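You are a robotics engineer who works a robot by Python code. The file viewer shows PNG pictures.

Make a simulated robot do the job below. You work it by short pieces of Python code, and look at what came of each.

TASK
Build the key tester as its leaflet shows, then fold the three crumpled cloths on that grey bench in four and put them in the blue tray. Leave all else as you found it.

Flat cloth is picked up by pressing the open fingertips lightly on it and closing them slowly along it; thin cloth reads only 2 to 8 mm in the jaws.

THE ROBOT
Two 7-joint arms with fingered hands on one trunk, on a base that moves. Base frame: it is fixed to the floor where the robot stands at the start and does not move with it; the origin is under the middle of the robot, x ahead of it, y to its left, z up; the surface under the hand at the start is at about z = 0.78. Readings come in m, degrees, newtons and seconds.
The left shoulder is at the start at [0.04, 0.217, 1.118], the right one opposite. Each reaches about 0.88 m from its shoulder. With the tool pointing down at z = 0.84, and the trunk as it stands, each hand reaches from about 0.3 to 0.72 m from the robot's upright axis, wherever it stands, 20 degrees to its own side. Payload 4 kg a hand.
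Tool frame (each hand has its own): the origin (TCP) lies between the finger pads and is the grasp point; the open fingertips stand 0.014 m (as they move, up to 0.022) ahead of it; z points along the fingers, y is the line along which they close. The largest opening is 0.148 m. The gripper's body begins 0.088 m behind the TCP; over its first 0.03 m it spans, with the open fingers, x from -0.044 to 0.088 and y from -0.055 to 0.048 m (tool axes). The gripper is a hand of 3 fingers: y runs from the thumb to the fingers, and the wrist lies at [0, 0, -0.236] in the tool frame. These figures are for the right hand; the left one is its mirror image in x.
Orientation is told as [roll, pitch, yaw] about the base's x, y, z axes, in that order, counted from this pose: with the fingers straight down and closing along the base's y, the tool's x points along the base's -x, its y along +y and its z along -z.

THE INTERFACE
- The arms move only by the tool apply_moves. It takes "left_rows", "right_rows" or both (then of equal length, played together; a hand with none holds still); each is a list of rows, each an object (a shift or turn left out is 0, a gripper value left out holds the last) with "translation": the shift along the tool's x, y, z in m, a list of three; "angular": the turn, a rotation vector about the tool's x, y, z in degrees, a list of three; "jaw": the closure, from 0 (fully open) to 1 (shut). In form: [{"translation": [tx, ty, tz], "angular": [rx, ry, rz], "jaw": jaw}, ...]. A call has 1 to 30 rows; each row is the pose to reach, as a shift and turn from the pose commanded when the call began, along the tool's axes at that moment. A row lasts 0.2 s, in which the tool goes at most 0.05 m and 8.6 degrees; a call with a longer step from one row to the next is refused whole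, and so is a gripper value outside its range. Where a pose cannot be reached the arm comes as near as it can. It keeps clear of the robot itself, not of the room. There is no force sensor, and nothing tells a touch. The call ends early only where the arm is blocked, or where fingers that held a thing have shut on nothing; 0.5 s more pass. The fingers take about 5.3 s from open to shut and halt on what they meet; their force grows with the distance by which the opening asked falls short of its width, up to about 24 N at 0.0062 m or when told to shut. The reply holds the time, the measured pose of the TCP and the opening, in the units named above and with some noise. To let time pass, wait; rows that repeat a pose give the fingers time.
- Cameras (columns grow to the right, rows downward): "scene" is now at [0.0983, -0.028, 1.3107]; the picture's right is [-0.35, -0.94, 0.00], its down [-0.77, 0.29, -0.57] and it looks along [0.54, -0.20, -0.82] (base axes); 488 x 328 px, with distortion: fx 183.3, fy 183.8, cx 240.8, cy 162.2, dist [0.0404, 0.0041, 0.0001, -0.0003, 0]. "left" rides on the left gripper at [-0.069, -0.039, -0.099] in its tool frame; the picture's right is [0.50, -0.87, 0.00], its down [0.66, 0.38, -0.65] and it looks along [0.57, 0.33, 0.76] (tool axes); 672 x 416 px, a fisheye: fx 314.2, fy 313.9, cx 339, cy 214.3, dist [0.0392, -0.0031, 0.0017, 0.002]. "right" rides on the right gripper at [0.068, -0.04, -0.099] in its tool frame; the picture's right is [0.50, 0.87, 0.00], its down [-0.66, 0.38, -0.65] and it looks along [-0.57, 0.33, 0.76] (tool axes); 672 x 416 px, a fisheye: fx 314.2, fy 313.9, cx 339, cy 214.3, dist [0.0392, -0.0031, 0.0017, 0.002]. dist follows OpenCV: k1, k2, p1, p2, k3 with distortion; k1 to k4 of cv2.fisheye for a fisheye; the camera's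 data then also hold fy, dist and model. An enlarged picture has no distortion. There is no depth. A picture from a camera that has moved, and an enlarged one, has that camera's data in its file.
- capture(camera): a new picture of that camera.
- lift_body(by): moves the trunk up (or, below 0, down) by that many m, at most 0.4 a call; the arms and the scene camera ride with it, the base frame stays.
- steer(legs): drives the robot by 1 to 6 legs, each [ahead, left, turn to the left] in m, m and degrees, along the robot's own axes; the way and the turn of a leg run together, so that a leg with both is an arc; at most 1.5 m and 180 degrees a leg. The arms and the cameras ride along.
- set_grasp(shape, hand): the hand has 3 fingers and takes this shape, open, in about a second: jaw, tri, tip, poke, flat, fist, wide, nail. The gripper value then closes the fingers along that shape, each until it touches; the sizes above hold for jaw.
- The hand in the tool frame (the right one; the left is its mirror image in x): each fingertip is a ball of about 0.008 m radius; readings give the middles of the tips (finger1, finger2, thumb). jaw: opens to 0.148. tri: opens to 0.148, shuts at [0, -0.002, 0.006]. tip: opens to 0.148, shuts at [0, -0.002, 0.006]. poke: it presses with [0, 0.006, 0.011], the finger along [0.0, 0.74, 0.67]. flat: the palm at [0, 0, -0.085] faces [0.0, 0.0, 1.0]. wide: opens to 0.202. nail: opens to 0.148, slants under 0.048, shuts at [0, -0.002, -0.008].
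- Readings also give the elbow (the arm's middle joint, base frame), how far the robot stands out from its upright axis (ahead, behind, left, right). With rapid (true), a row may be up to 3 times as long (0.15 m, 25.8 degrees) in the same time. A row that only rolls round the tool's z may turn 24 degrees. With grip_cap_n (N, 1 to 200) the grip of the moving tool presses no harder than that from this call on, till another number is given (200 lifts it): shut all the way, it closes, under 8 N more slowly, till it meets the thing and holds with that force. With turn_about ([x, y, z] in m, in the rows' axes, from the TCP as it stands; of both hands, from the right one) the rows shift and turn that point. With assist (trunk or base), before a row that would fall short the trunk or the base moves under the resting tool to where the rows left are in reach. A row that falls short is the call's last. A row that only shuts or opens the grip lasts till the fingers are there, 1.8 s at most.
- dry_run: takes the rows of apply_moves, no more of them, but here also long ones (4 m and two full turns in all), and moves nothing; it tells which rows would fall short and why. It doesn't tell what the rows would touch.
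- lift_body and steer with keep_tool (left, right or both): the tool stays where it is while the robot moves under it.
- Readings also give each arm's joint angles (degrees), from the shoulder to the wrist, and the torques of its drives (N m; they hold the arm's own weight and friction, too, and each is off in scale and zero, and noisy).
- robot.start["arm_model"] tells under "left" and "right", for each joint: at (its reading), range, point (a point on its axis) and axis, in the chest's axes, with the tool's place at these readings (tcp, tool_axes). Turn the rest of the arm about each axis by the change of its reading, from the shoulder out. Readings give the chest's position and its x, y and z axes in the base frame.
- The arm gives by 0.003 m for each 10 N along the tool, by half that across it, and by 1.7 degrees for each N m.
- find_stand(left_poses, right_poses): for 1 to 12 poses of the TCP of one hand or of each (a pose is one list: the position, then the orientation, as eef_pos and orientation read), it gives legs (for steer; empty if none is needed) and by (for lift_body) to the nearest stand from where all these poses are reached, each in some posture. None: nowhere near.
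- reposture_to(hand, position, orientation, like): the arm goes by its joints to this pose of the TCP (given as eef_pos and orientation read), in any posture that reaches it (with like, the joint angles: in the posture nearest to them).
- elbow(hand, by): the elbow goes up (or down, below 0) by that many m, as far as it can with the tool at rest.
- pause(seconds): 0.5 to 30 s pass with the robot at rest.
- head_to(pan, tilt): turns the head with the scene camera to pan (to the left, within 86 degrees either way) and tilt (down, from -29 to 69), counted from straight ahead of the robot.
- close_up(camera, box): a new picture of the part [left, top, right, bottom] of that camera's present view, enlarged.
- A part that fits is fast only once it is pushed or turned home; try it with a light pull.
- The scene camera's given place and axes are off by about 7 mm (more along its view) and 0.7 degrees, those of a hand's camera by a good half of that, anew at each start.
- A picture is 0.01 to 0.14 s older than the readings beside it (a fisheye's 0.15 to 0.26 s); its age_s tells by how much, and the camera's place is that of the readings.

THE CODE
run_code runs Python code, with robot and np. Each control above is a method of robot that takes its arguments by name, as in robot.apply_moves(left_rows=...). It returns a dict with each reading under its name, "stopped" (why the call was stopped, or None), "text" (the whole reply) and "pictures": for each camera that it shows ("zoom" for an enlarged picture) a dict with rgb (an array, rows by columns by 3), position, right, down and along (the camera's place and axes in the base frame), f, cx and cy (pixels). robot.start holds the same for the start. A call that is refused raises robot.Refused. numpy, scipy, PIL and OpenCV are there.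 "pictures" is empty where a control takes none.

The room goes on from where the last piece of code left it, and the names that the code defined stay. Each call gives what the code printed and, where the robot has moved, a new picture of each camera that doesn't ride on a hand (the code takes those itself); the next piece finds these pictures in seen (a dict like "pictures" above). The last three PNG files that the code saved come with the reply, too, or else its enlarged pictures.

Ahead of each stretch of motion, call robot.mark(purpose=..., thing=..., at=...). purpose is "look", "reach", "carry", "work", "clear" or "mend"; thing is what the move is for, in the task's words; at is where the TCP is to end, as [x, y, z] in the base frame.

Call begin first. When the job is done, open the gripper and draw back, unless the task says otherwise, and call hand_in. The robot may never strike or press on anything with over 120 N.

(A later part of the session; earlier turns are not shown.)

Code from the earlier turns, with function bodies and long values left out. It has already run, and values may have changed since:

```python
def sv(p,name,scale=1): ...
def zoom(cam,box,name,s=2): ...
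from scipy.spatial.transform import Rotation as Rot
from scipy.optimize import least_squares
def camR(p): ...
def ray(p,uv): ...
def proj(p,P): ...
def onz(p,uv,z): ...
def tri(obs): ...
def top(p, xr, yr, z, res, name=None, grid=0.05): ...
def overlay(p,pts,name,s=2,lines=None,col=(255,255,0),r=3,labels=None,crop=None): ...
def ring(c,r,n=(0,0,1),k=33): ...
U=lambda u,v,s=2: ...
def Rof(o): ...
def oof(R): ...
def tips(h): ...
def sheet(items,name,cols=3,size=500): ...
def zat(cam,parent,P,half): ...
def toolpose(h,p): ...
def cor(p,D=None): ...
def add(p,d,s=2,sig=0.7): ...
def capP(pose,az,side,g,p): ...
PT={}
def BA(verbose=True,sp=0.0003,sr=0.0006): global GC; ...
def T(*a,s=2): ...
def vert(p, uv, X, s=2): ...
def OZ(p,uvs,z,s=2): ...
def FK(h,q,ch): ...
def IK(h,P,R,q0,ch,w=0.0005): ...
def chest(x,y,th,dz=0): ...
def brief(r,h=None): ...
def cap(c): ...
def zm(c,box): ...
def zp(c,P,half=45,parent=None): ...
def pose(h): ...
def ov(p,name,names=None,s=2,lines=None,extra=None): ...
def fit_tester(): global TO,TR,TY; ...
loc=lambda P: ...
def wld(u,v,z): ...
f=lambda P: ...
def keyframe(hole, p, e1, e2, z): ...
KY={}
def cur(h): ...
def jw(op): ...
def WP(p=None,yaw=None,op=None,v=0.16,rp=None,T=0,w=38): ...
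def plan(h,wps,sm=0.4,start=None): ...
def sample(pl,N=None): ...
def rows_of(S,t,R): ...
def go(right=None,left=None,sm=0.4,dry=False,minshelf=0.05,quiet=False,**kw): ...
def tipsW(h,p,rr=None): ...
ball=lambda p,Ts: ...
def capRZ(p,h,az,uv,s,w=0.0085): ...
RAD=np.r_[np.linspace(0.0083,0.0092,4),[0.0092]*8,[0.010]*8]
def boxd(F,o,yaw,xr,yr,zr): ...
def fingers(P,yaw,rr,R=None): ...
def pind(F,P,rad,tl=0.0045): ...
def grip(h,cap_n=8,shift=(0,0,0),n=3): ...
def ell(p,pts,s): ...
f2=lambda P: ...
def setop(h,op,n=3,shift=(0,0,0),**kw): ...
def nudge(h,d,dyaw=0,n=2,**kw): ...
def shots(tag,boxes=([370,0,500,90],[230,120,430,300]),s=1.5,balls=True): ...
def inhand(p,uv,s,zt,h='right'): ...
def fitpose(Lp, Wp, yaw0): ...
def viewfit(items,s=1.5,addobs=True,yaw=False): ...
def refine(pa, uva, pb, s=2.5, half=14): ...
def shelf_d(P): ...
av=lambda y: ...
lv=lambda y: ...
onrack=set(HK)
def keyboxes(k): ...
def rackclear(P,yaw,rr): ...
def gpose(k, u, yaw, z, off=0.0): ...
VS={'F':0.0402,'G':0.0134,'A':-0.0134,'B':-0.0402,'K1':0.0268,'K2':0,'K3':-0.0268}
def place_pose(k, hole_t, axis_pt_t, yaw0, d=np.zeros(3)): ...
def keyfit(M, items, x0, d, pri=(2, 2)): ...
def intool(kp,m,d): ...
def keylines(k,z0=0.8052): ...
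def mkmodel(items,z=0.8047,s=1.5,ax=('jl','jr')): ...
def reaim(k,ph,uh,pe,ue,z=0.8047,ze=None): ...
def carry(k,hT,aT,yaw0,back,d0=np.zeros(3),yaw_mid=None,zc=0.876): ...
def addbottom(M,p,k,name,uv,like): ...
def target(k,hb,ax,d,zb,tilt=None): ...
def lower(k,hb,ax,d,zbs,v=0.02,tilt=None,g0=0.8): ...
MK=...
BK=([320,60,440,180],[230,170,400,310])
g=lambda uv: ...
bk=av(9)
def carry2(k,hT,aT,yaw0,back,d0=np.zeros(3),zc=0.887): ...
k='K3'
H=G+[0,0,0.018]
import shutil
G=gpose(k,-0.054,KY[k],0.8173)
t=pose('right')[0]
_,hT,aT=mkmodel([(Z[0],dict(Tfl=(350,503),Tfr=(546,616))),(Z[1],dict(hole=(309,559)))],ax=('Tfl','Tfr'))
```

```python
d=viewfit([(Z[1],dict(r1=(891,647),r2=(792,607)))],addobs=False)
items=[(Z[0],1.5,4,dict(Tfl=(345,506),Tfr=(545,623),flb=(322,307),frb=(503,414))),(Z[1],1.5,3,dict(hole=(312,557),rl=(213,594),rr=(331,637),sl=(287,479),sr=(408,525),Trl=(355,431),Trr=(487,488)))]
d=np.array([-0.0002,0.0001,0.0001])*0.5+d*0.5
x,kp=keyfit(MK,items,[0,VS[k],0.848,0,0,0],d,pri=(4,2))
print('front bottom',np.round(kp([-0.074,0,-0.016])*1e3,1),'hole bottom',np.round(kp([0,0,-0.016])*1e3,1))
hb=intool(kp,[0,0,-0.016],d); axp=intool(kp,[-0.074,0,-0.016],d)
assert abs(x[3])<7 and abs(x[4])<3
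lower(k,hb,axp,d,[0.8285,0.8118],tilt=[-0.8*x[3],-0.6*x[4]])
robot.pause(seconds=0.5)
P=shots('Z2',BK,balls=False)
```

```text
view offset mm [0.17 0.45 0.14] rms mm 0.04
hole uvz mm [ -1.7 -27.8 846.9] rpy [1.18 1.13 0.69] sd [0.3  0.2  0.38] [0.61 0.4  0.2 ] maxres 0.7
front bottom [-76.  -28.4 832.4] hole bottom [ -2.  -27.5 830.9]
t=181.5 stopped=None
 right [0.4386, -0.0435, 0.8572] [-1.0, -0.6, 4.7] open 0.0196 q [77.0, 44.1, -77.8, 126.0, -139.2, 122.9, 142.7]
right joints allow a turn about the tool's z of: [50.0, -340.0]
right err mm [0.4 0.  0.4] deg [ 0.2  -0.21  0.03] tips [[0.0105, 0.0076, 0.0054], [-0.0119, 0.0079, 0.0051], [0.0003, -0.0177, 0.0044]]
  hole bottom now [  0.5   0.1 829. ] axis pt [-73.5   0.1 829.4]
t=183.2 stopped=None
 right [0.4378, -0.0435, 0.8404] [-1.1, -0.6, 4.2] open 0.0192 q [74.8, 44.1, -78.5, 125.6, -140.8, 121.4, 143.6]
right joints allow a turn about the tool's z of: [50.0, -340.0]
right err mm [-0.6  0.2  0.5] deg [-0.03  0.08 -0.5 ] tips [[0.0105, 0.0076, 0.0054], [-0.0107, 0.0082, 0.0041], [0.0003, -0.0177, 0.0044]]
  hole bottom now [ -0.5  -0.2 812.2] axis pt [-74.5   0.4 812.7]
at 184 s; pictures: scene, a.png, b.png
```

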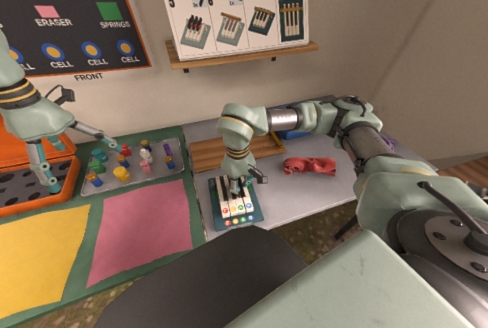

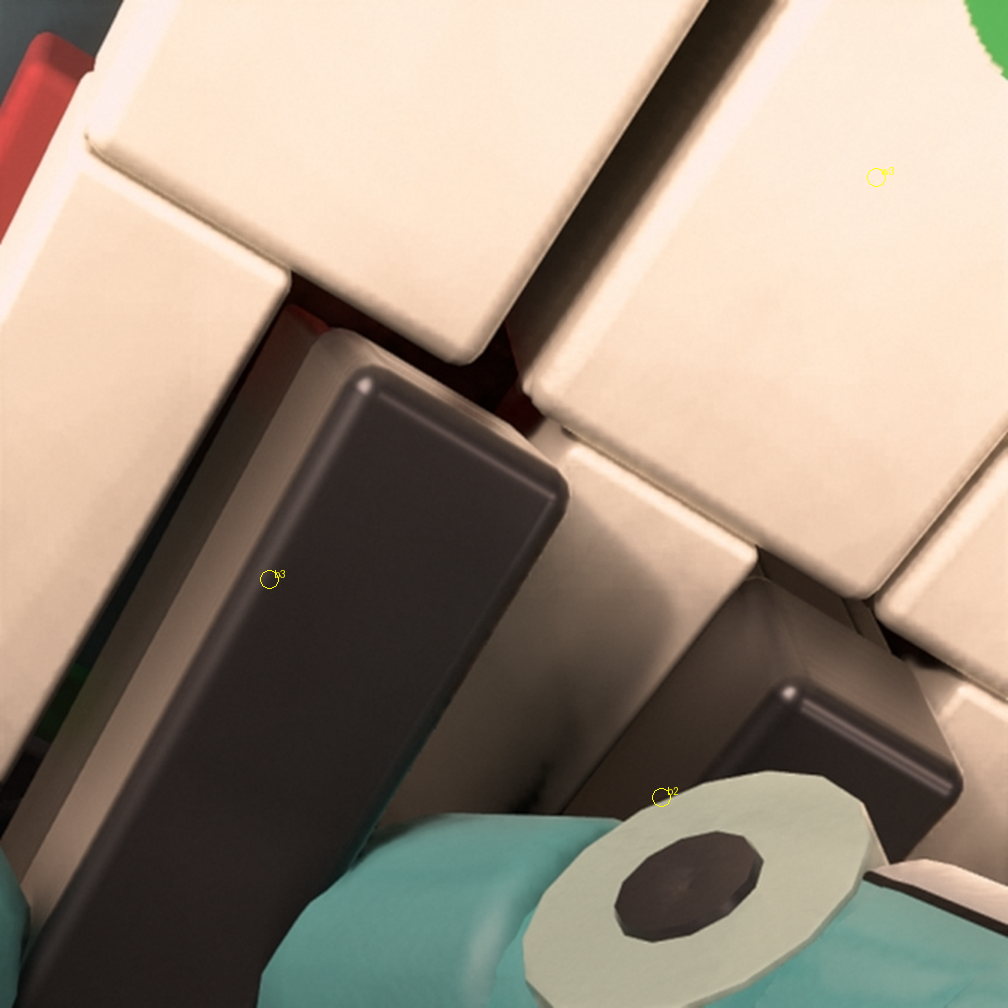

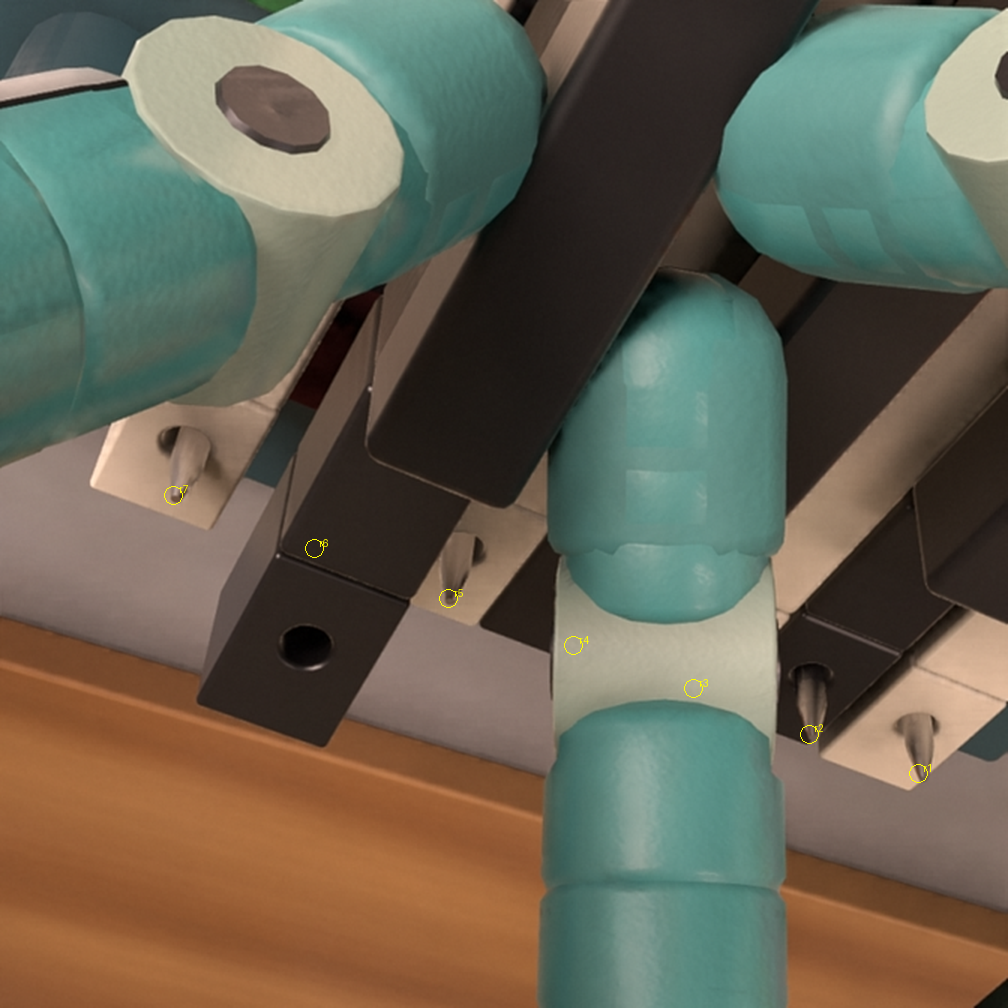

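```python
items=[(Z2[0],1.5,4,dict(Tfl=(365,378),Tfr=(559,493))),(Z2[1],1.5,3,dict(hole=(305,648),rl=(197,704),rr=(326,747),sl=(281,553),sr=(410,599),Trl=(366,453),Trr=(512,511)))]
zl=zm('left',[615,50,672,165]); sv(zl,'c.png',1.5)
def keyfit2(M,items,x0,d):
    def world(x,m): return wld(*(x[:3]+Rot.from_euler('xyz',x[3:],degrees=True).apply(m)))
    def f(x):
        o=[]
        for p,s,sig,ob in items:
            q=cor(p)
            for k,uv in ob.items(): o.append((proj(q,world(x,M[k])+(d if p['cam']=='right' else 0))[0]-U(uv[0],uv[1],s))/sig)
        return np.r_[np.concatenate(o),(x[3]-1)/3,x[4]/30,(x[2]-x0[2])/0.02]
    r=least_squares(f,np.array(x0,float),x_scale=[1e-3]*3+[1]*3,loss='soft_l1'); x=r.x; sd=np.sqrt(np.diag(np.linalg.inv(r.jac.T@r.jac)))
    print('hole uvz mm',np.round(x[:3]*1e3,1),'rpy',np.round(x[3:],2),'sd',np.round(sd[:3]*1e3,2),np.round(sd[3:],2),'maxres',np.round(np.abs(r.fun).max(),1))
    return x,(lambda m:loc(world(x,np.array(m,float))))
x2,kp2=keyfit2(MK,items,[0,VS[k],0.84,0,-12,0],d)
for m in [[0,0,-0.016],[-0.074,0,-0.016],[-0.087,0,-0.016]]: print(np.round(kp2(m)*1e3,1))
print({n:np.round(loc(PT[n])*1e3,1).tolist() for n in ['r1','r2','r3','r4','r5','r6','r7','b1','b2','b3']})
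ov(zl,'c.png',s=1.5,extra=[wld(*kp2(m)) for m in ([0,0,0],[0,0,-0.016],[0.0094,0.006,0],[0.0094,0.006,-0.016])])
```

```text
hole uvz mm [ -3.2 -26.6 840.6] rpy [  0.43 -11.95   0.31] sd [0.38 0.21 0.37] [1.62 0.79 0.3 ] maxres 1.2
[  0.1 -26.5 824.9]
[-72.3 -26.9 809.6]
[-85.  -26.9 806.9]
{'r1': [-0.0, 40.1, 827.0], 'r2': [0.1, 26.8, 827.1], 'r3': [0.1, 13.4, 826.9], 'r4': [-0.0, -0.0, 827.1], 'r5': [-0.0, -13.3, 827.1], 'r6': [-0.1, -26.8, 827.2], 'r7': [-0.0, -40.2, 827.0], 'b1': [-73.9, 27.2, 815.1], 'b2': [-73.9, 0.3, 815.1], 'b3': [-73.9, -26.7, 815.1]}
at 184 s; pictures: c.png
```

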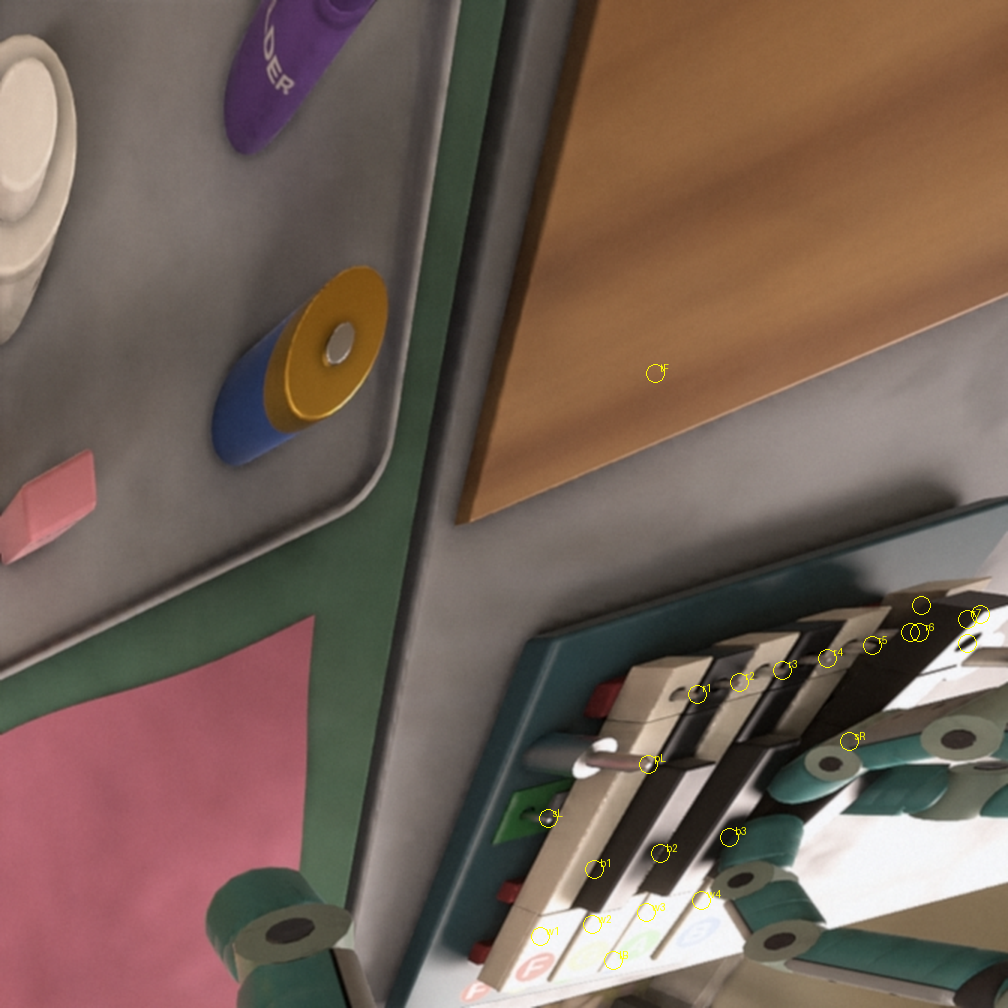

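```python
hb=intool(kp2,[0,0,-0.016],d); axp=intool(kp2,[-0.074,0,-0.016],d)
Pq,yw,rp=target(k,hb,axp,d,0.8245,[0,11]); Pq=Pq-0.0006*av(TY); print(Pq,yw,rp,pose('right')[0])
robot.mark(purpose='mend',thing='black key',at=(Pq-[0,0,0.011]).tolist())
go(right=[WP(Pq,yw,rp=rp,v=0.02,w=10)],sm=0.2,quiet=True)
robot.pause(seconds=0.5)
t,R=pose('right'); print((loc(t+R@hb-d))*1e3,(loc(t+R@axp-d))*1e3)
P=shots('Z2',BK,balls=False)
```

```text
[ 0.4414 -0.0435  0.85  ] 3.8454121803558903 [-1.2027 10.3805] [ 0.4382 -0.0437  0.8405]
t=185.7 stopped=None
 right [0.4416, -0.0431, 0.8494] [-1.3, 10.3, 4.0] open 0.0202 q [75.6, 43.2, -76.9, 115.7, -130.8, 123.0, 135.0]
right joints allow a turn about the tool's z of: [60.0, -320.0]
right err mm [ 0.3  0.1 -0.4] deg [-0.12 -0.16  0.19] tips [[0.0104, 0.0081, 0.0044], [-0.0127, 0.0066, 0.0034], [0.0003, -0.0177, 0.0044]]
[ -0.1152 -26.6301 824.4422] [-74.0992 -26.9134 822.9304]
at 186 s; pictures: scene, a.png, b.png
```

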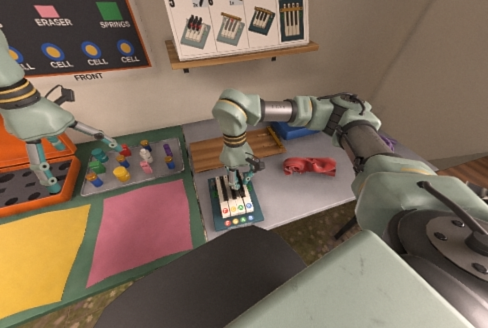

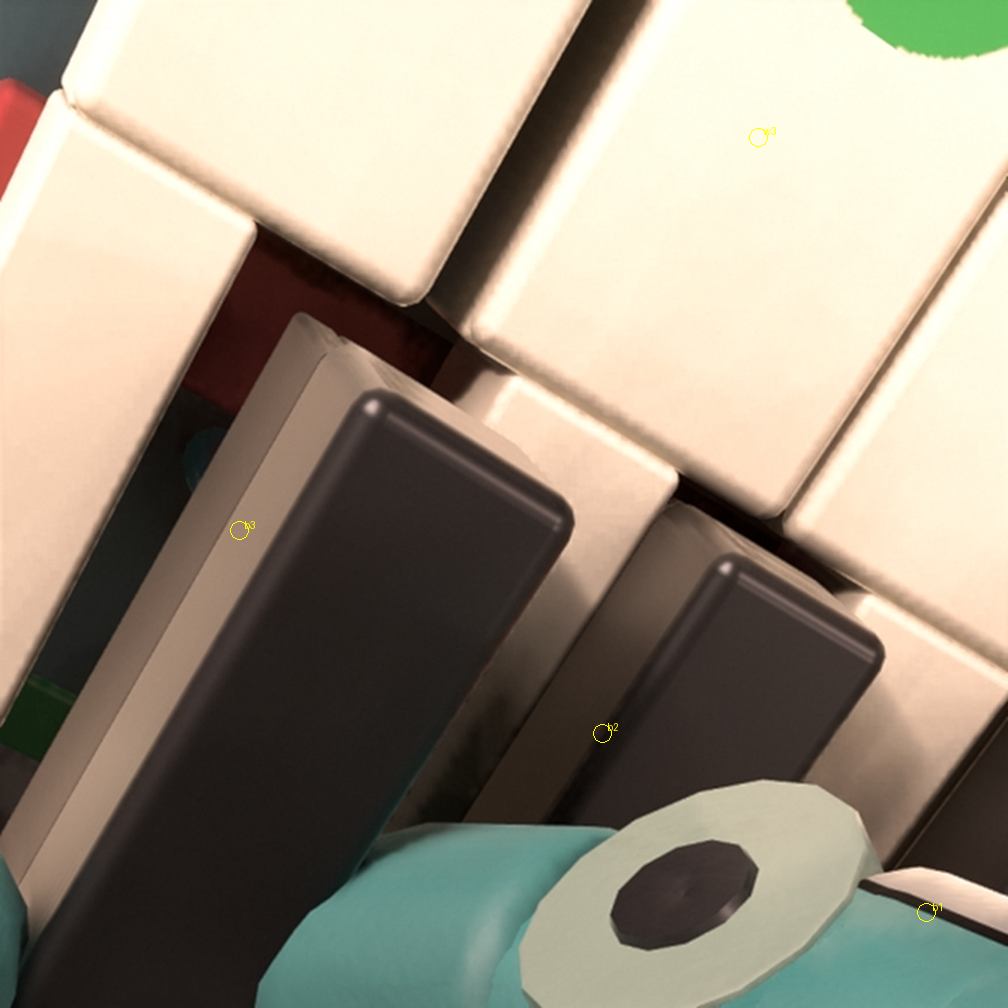

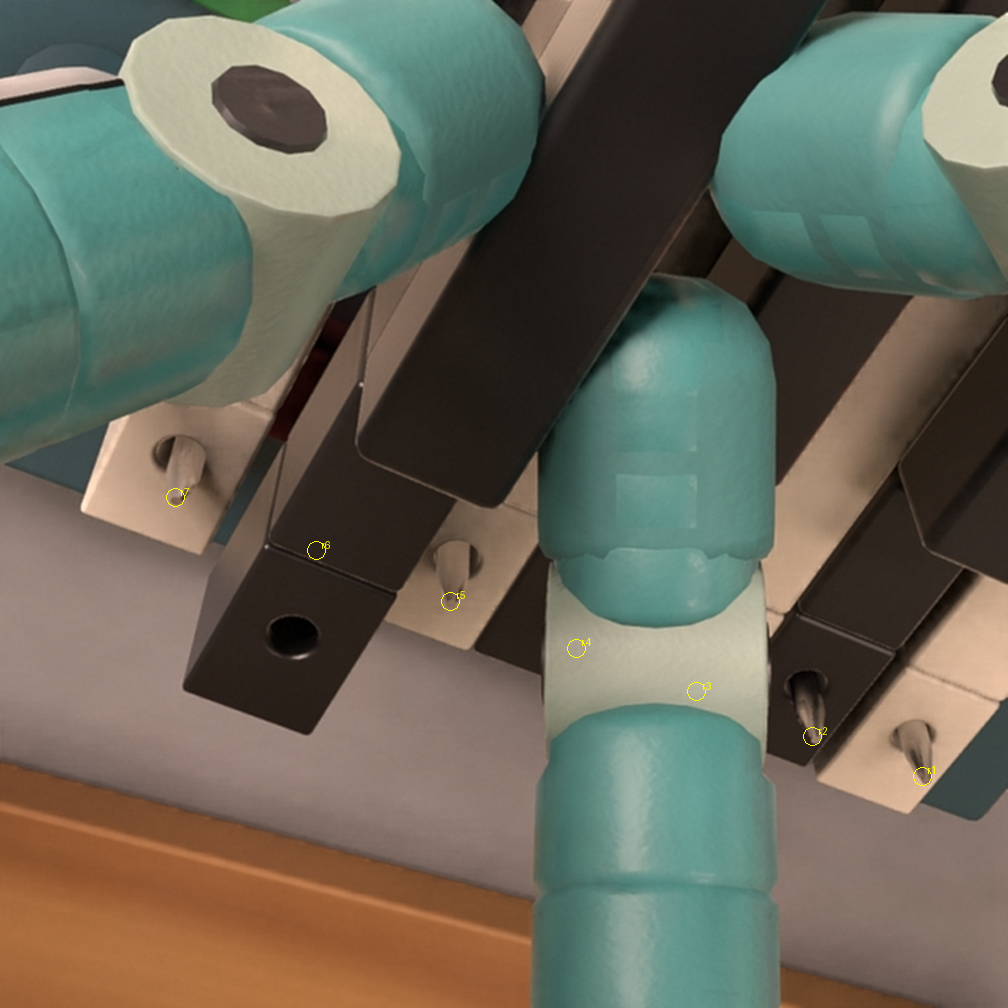

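```python
d3=viewfit([(Z2[1],dict(r1=(923,779),r2=(815,739),r5=(451,602),r7=(176,498)))],addobs=False)
items=[(Z2[0],1.5,4,dict(Tfl=(372,402),Tfr=(564,522),flb=(297,313))),(Z2[1],1.5,3,dict(hole=(294,637),rl=(182,689),rr=(309,736),sl=(269,545),sr=(398,592),Trl=(357,453),Trr=(498,510)))]
x2,kp2=keyfit2(MK,items,[0,VS[k],0.84,0,-1,0],d3)
for m in [[0,0,-0.016],[-0.074,0,-0.016],[-0.087,0,-0.016]]: print(np.round(kp2(m)*1e3,1))
```

```text
view offset mm [-0.09  0.04  0.29] rms mm 0.08
hole uvz mm [  0.3 -27.6 838.9] rpy [ 0.34 -0.05 -1.01] sd [0.22 0.19 0.36] [0.79 0.53 0.21] maxres 0.8
[  0.3 -27.5 822.9]
[-73.7 -26.2 822.8]
[-86.7 -26.  822.8]
at 186 s; pictures: none, as the robot has not moved
```

```python
hb=intool(kp2,[0,0,-0.016],d3); axp=intool(kp2,[-0.074,0,-0.016],d3)
robot.mark(purpose='carry',thing='black key',at=(pose('right')[0]-[0,0,0.01]).tolist())
lower(k,hb,axp,d3-0.0003*av(TY),[0.8132],v=0.012,g0=0.9)
robot.pause(seconds=0.5)
P=shots('Z2',BK,balls=False)
```

```text
t=187.6 stopped=None
 right [0.4411, -0.0432, 0.84] [-1.3, 10.3, 5.1] open 0.0185 q [74.7, 43.1, -77.5, 115.5, -131.4, 122.0, 134.2]
right joints allow a turn about the tool's z of: [60.0, -320.0]
right err mm [ 0.1  0.1 -0. ] deg [0.01 0.03 0.09] tips [[0.0108, 0.0071, 0.0044], [-0.0127, 0.0066, 0.0034], [0.0006, -0.0169, 0.0063]]
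  hole bottom now [  0.2   0.2 813.1] axis pt [-73.8   0.1 813.1]
at 188 s; pictures: scene, a.png, b.png
```

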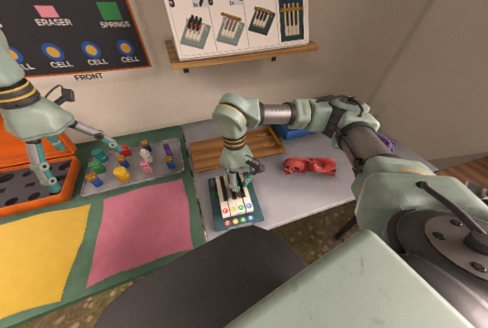

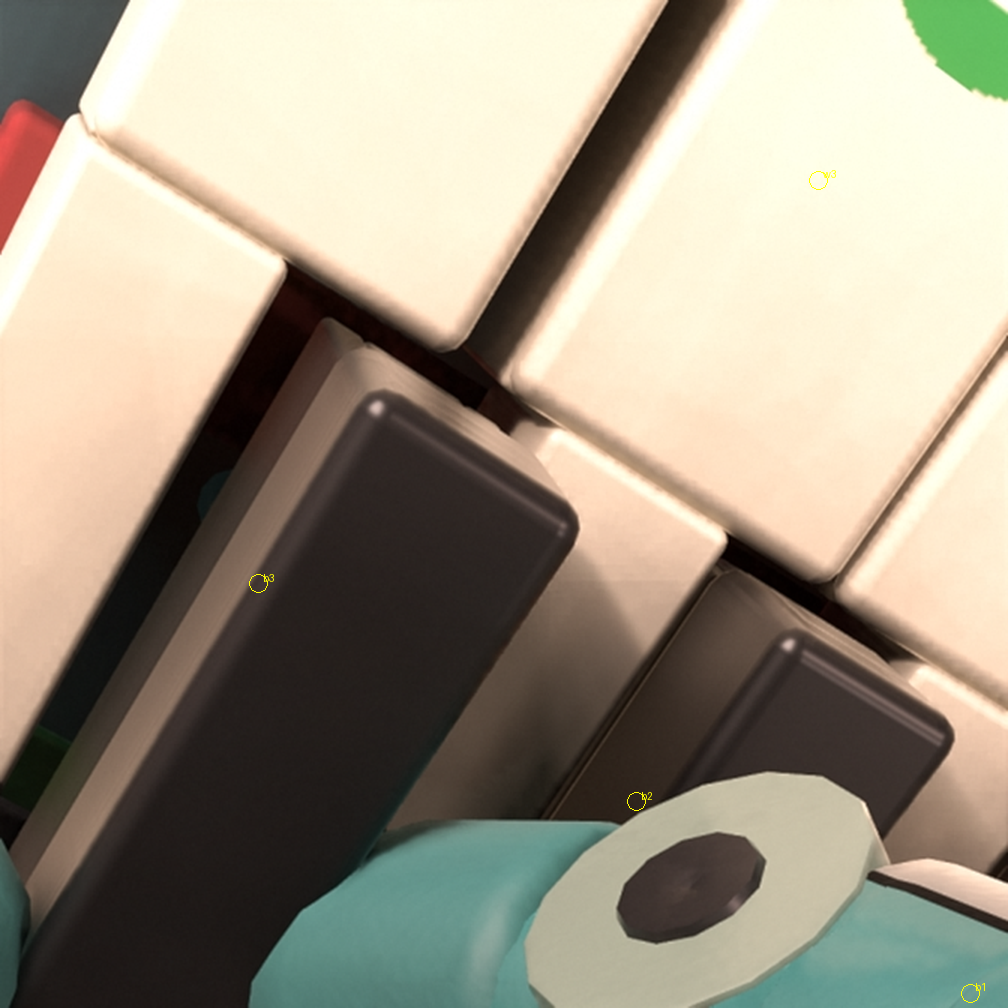

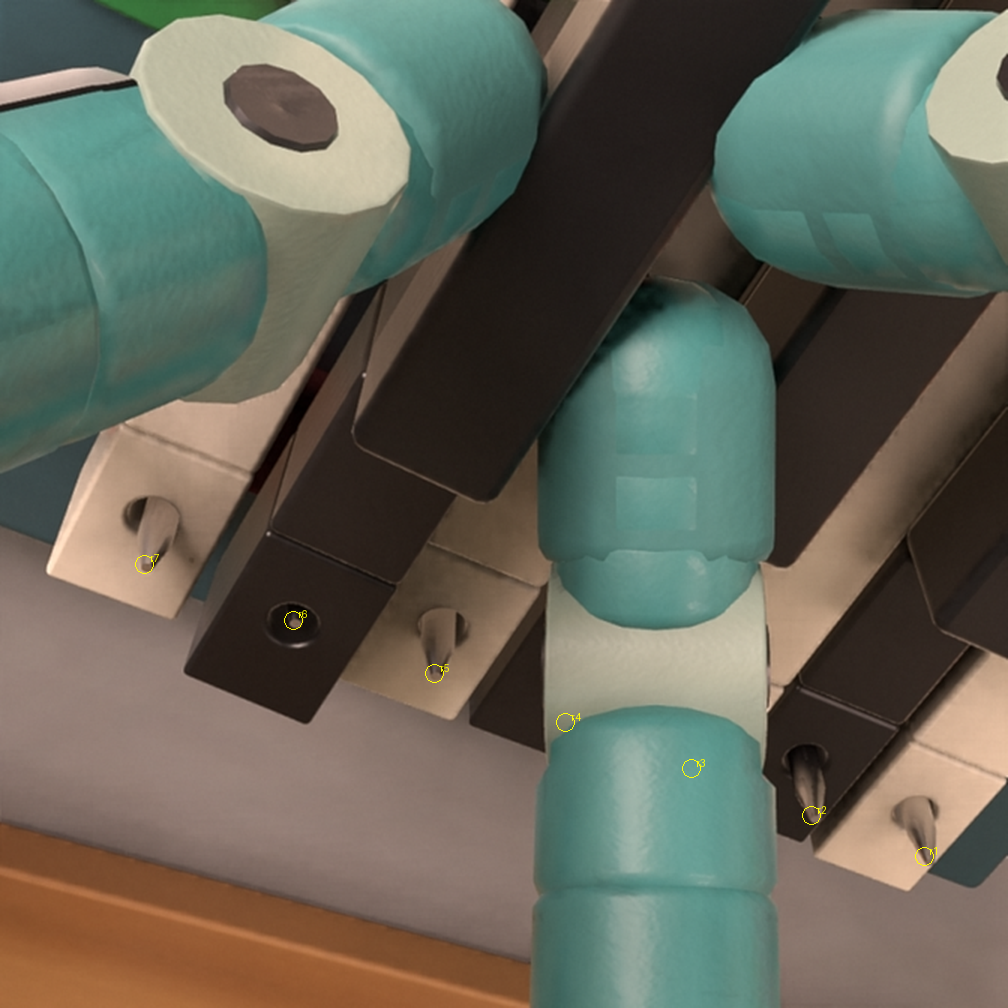

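```python
t=pose('right')[0]
robot.mark(purpose='clear',thing='black key',at=(t+[0,0,0.04]).tolist())
go(right=[WP(op=0.0225),WP(T=0.4),WP(t+[0,0,0.045],7,rp=[0,0],v=0.07)])
onrack.discard('K3')
robot.pause(seconds=0.5)
P=shots('Z3',([200,60,460,320],),balls=False)
print(PT['hBn'],PT['hBf'])
zs=zm('scene',[250,90,340,180]); ov(zs,'b.png',s=1.5)
```

```text
right rows 10 shelf 0.218
t=190.6 stopped=None
 right [0.4416, -0.0438, 0.8847] [-0.2, 0.2, 6.8] open 0.0216 q [80.1, 44.6, -76.0, 125.1, -135.2, 124.3, 138.9]
right joints allow a turn about the tool's z of: [50.0, -330.0]
right err mm [ 0.4 -0.6 -0.3] deg [-0.2   0.15 -0.22] tips [[0.0156, 0.0085, 0.0066], [-0.0168, 0.0105, 0.007], [-0.0003, -0.0189, 0.0059]]
[ 0.6322 -0.246   0.8049] [ 0.7526 -0.2274  0.8052]
at 191 s; pictures: scene, a.png, b.png
```

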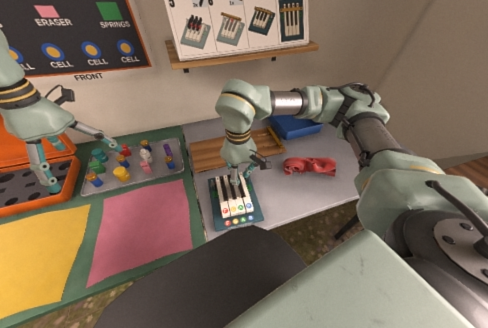

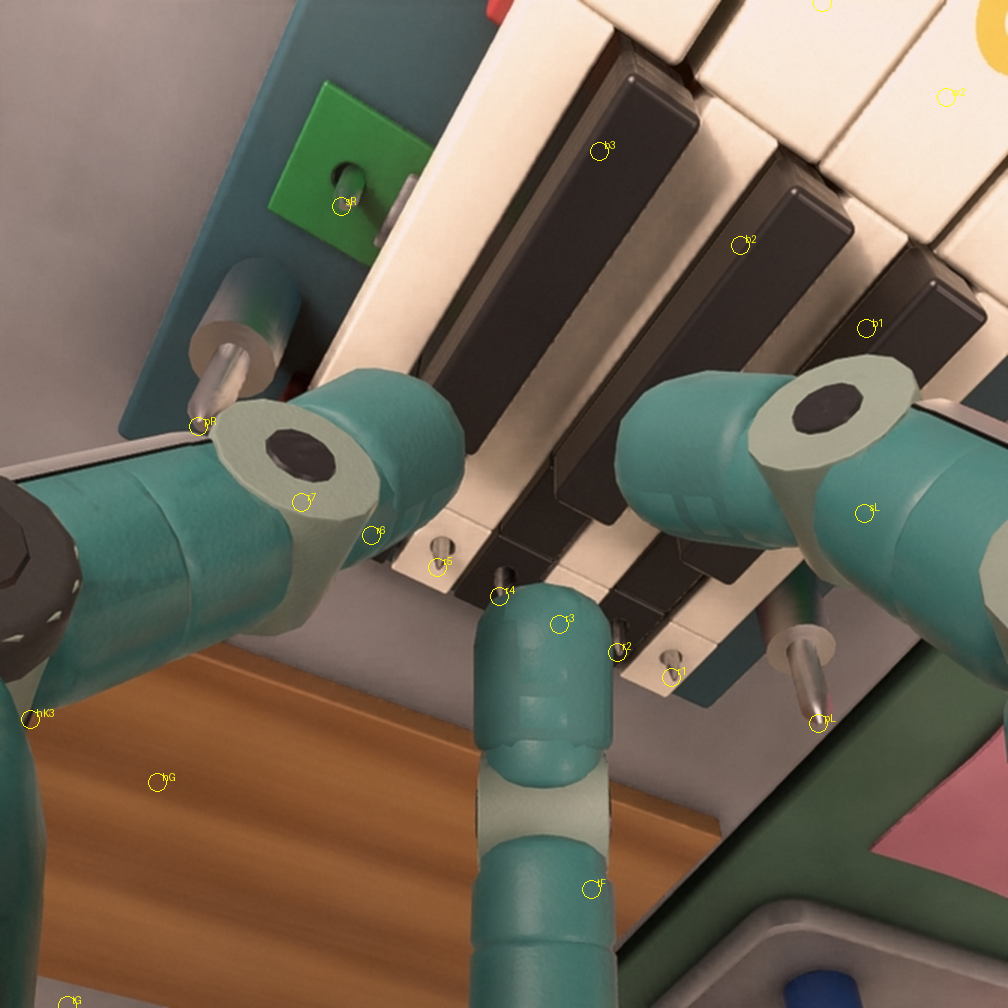

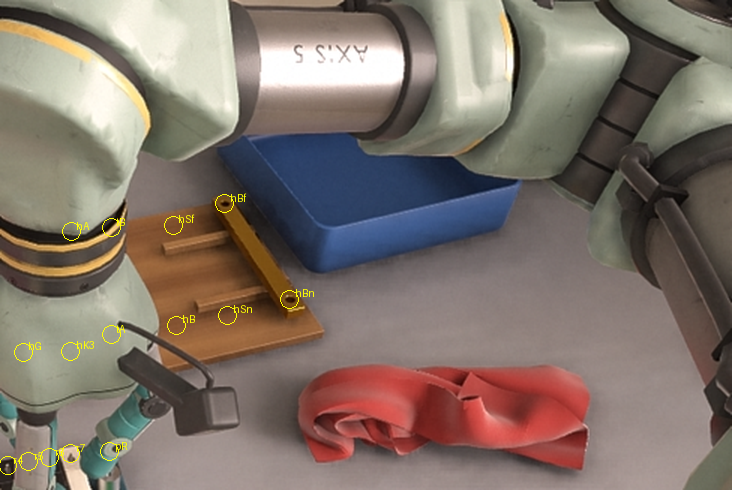

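```python
b=OZ(zs,[(318,271),(506,225)],0.7825,1.5); print(b)
for z in (0.825,0.83,0.835,0.84): print(z,OZ(zs,[(320,226),(521,183),(245,137)],z,1.5).round(4).tolist())
Cb=(PT['hBn']+PT['hBf'])/2; yb=np.degrees(np.arctan2(*(PT['hBf']-PT['hBn'])[[1,0]])); print(Cb,yb)
```

```text
[[ 0.6844 -0.2896  0.7825]
 [ 0.7171 -0.4656  0.7825]]
0.825 [[0.6893, -0.2847, 0.825], [0.7181, -0.4646, 0.825], [0.8158, -0.2593, 0.825]]
0.83 [[0.6834, -0.2818, 0.83], [0.7119, -0.4599, 0.83], [0.8087, -0.2567, 0.83]]
0.835 [[0.6775, -0.2789, 0.835], [0.7057, -0.4552, 0.835], [0.8015, -0.254, 0.835]]
0.84 [[0.6716, -0.276, 0.84], [0.6994, -0.4504, 0.84], [0.7943, -0.2514, 0.84]]
[ 0.6924 -0.2367  0.805 ] 8.78315496640447
at 191 s; pictures: none, as the robot has not moved
```

```python
GB=Cb+0.005*lv(yb); GB[2]=0.8063
F=fingers(GB,yb,0.022); print('tray',boxd(F,np.array([0.683,-0.280]),10.5,(0,0.2),(-0.2,0),(0.78,0.829)))
HB=GB+[0,0,0.024]-0.004*bk
print(shelf_d(HB+[0,0,0.236]))
robot.mark(purpose='reach',thing='brass bar',at=GB.tolist())
go(right=[WP(GB-0.07*bk+0.02*lv(yb)+[0,0,0.065],yb,op=0.028,v=0.16),WP(HB,yb,v=0.08)])
robot.pause(seconds=0.5)
BB=([330,0,490,160],[210,200,370,360])
P=shots('Z',BB,balls=False); sv(P,'c.png',1.5)
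```

```text
tray [49.2 48.  -4.2]
0.06030250067327871
right rows 15 shelf 0.06
t=195.4 stopped=None
 right [0.6879, -0.2307, 0.8309] [0.4, 0.1, 8.9] open 0.0261 q [80.6, 51.5, -81.6, 65.2, -129.4, 106.8, 80.2]
right joints allow a turn about the tool's z of: [110.0, -260.0]
right err mm [0.4 1.4 0.7] deg [ 0.42 -0.01  0.08] tips [[0.018, 0.0099, 0.0063], [-0.0191, 0.01, 0.0059], [-0.0005, -0.0211, 0.0056]]
at 196 s; pictures: scene, a.png, b.png, c.png
```

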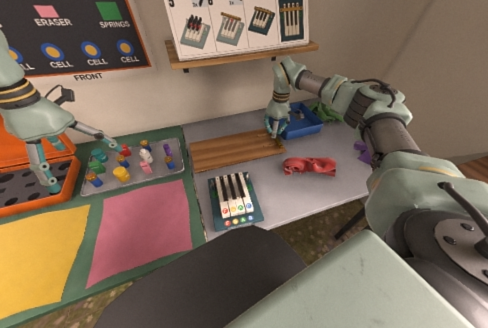

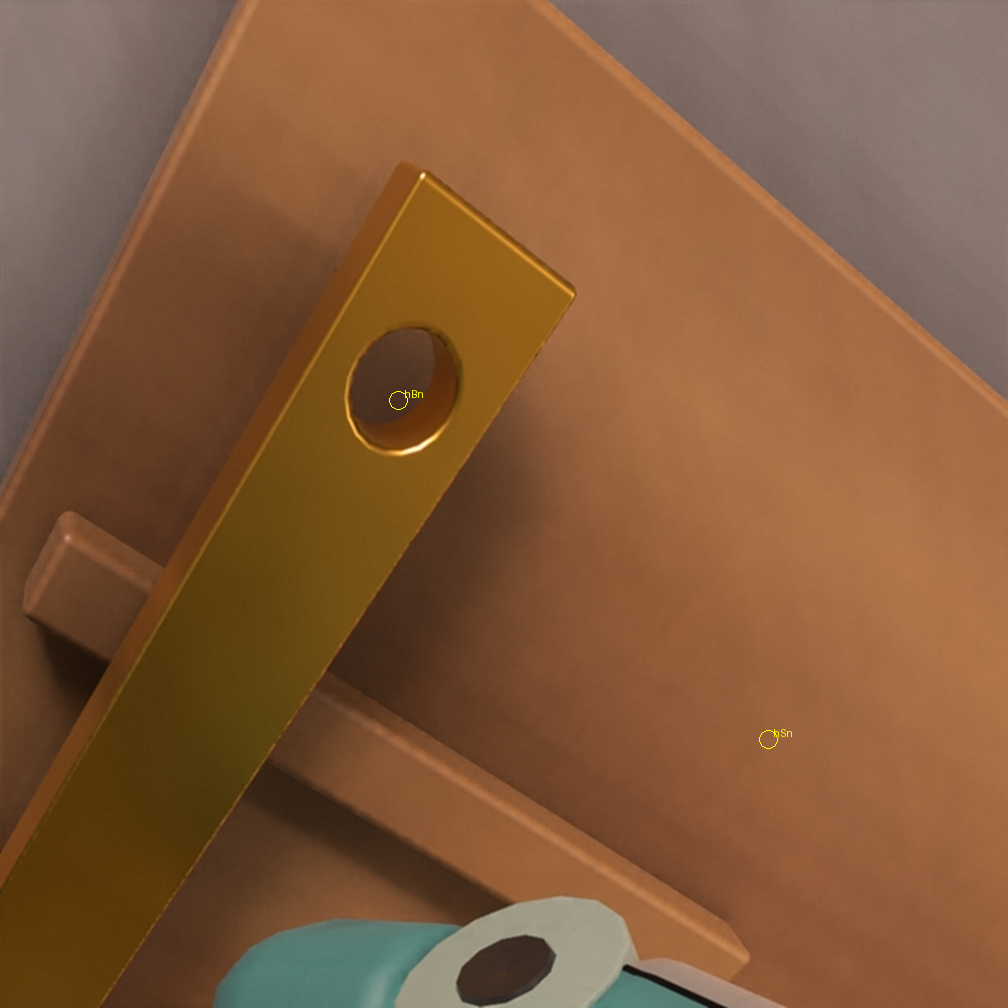

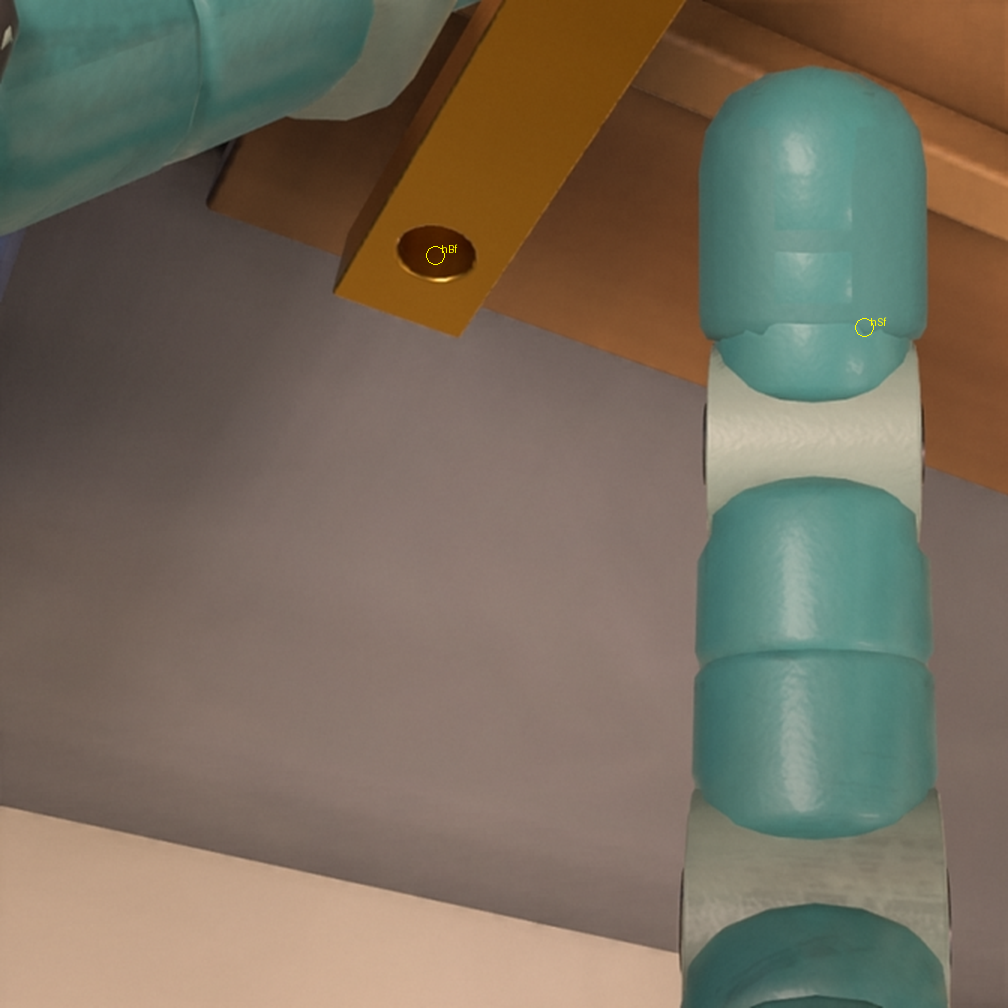

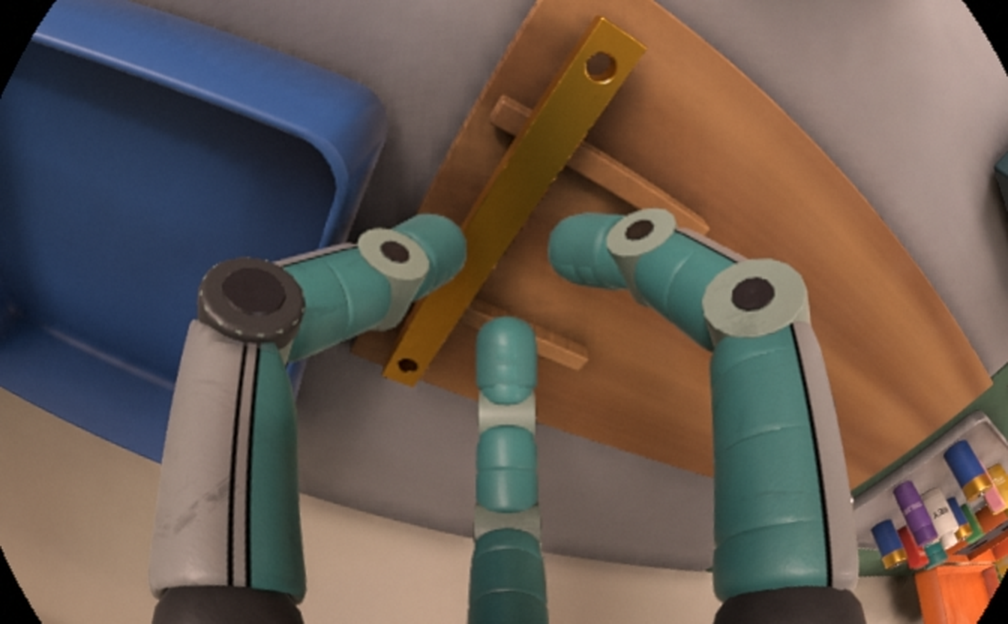

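```python
zt=zm('right',[130,30,290,190]); 
q=cor(zt)
print(np.round(fingers(np.zeros(3),0,0.0211)[2][[0,5,11,15,19]]*1e3,1),RAD)
def rect(o,yaw,w,h,z):
    a,l=av(yaw),lv(yaw); o=np.r_[o[:2],z]; return [o,o+w*a,o+w*a-h*l,o-h*l,o]
sv(zt,'a.png',1.5)
top(cor(P),(0.6,0.9),(-0.5,-0.2),0.828,0.0003,'b.png',grid=0.02)
top(cor(zs),(0.6,0.9),(-0.5,-0.2),0.828,0.0003,'c.png',grid=0.02)
```

```text
[[  0.  -21.1  -6. ]
 [  0.  -26.    2.9]
 [  0.  -31.9  13.5]
 [  0.  -40.   25.1]
 [  0.  -50.9  40.6]] [0.0083 0.0086 0.0089 0.0092 0.0092 0.0092 0.0092 0.0092 0.0092 0.0092 0.0092 0.0092 0.01   0.01   0.01   0.01   0.01   0.01   0.01   0.01  ]
at 196 s; pictures: a.png, b.png, c.png
```

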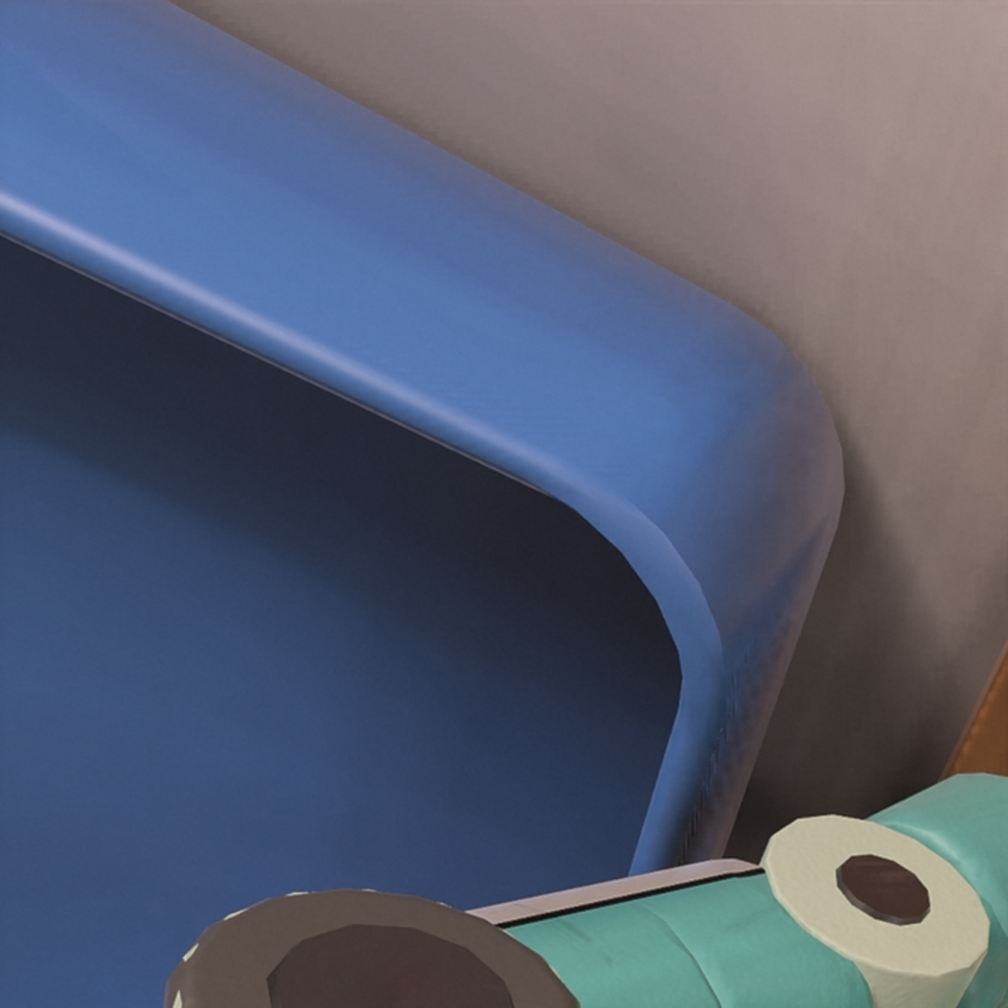

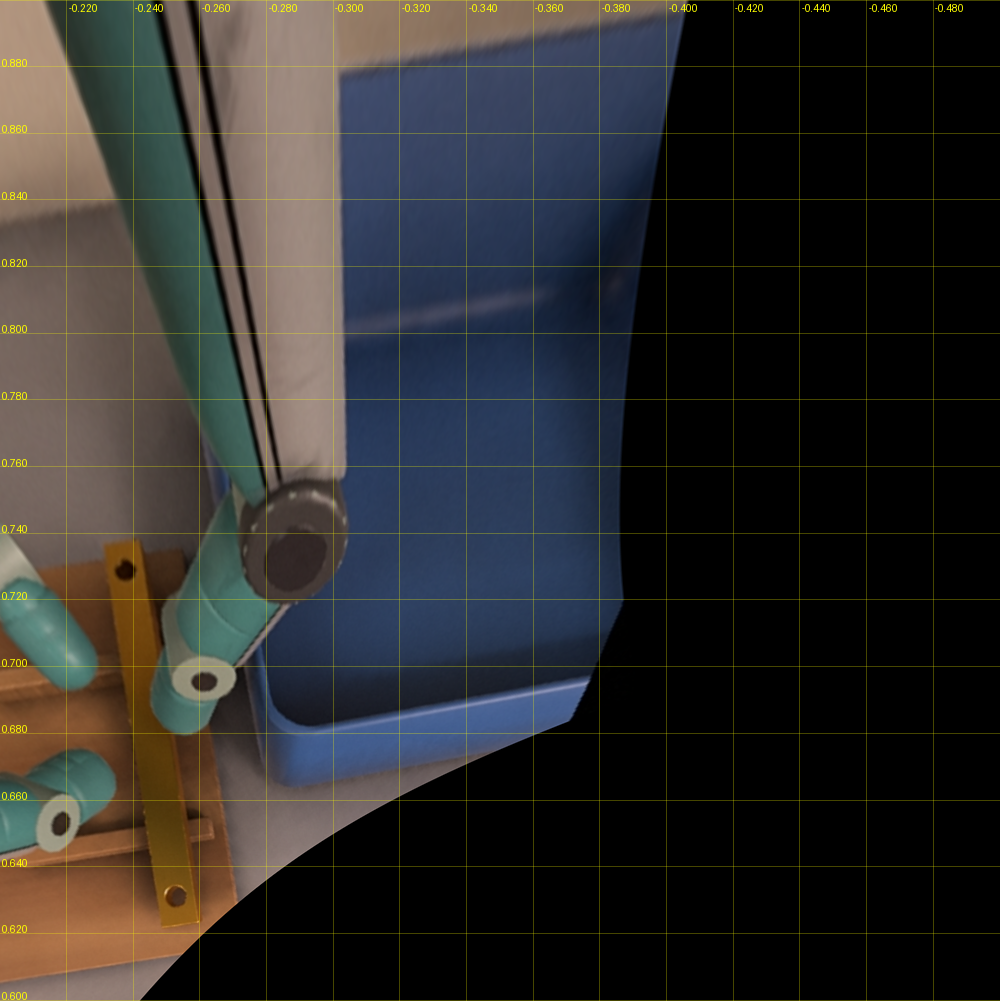

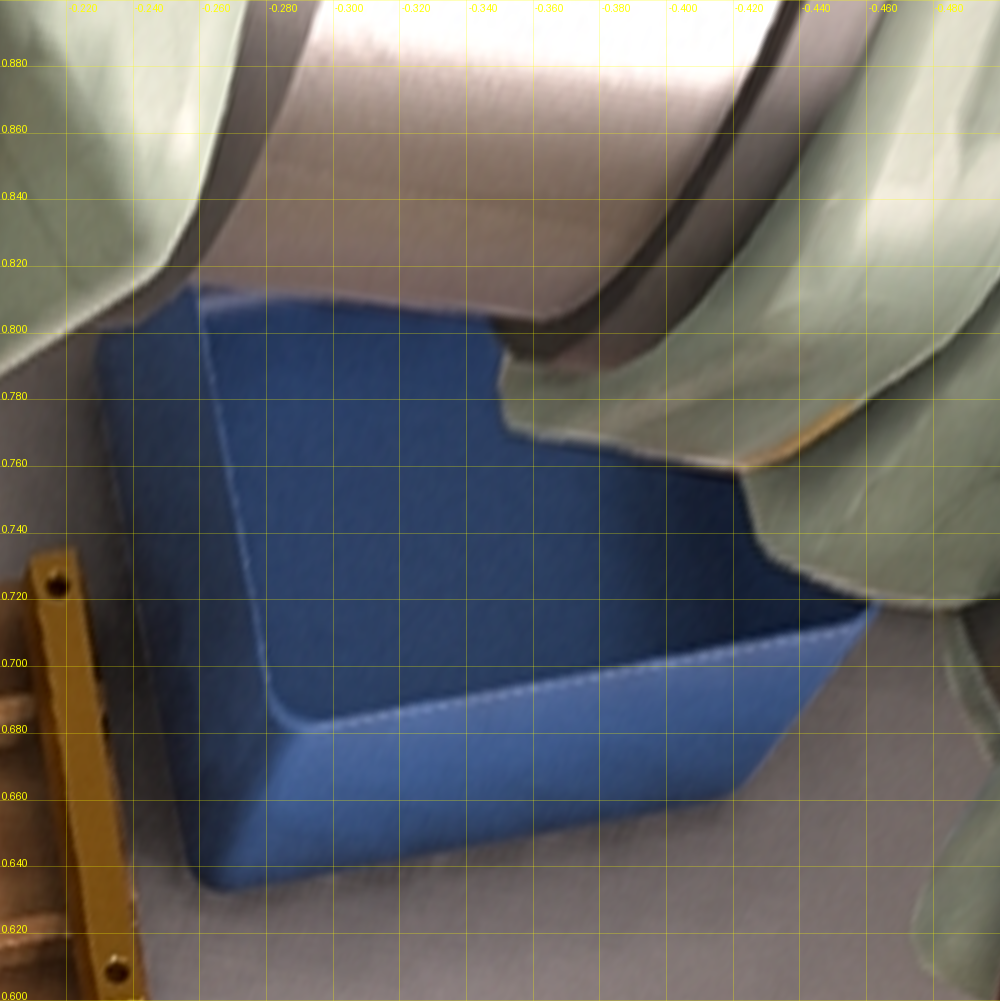

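```python
hn=OZ(Z[0],[(403,389)],0.8052,1.5)[0]; hf=OZ(Z[1],[(436,254)],0.8052,1.5)[0]
cn=OZ(Z[0],[(424,172),(577,293)],0.8052,1.5); cf=OZ(Z[1],[(335,293),(459,338)],0.8052,1.5)
e=OZ(Z[0],[(346,395),(461,382)],0.8052,1.5)
print(hn,hf,np.linalg.norm(hf-hn),'w',np.linalg.norm(cn[0]-cn[1]),np.linalg.norm(cf[0]-cf[1]),'len',np.linalg.norm(cn.mean(0)-cf.mean(0)),'hole',np.linalg.norm(e[0]-e[1]))
Cb=(hn+hf)/2; yb=np.degrees(np.arctan2(*(hf-hn)[[1,0]])); print(Cb,yb)
TRAY0=np.array([0.6785,-0.2815])
GB=Cb+0.0060*lv(yb); GB[2]=0.8070
for ro in (0,-5,-7):
    F=fingers(GB,yb,0.0211,R=Rof([ro,0,yb])); print(ro,'tray',boxd(F,TRAY0,10.5,(0,0.2),(-0.2,0),(0.78,0.829)),'bar',boxd(F,Cb,yb,(-0.07,0.07),(-0.0065,0.0065),(0.7972,0.8052)),'rack',np.round((F[:,0,2]-0.008-0.789)*1e3,1))
print(shelf_d(GB-0.236*Rof([-5,0,yb])[:,2]))
```

```text
[ 0.6315 -0.2463  0.8052] [ 0.7524 -0.2274  0.8052] 0.1223814413423109 w 0.013573020330379992 0.01358084610468769 len 0.14364916017336712 hole 0.008265191824814491
[ 0.692  -0.2369  0.8052] 8.877638794207297
0 tray [50.2 49.1 -2. ] bar [1.8 1.8 0.3] rack [4. 4. 4.]
-5 tray [49.6 48.6  1.7] bar [1.2 1.2 0.7] rack [3.1 3.1 5.9]
-7 tray [49.4 48.3  3.3] bar [0.9 0.9 0.9] rack [2.8 2.8 6.6]
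0.07388691964685785
at 196 s; pictures: none, as the robot has not moved
```

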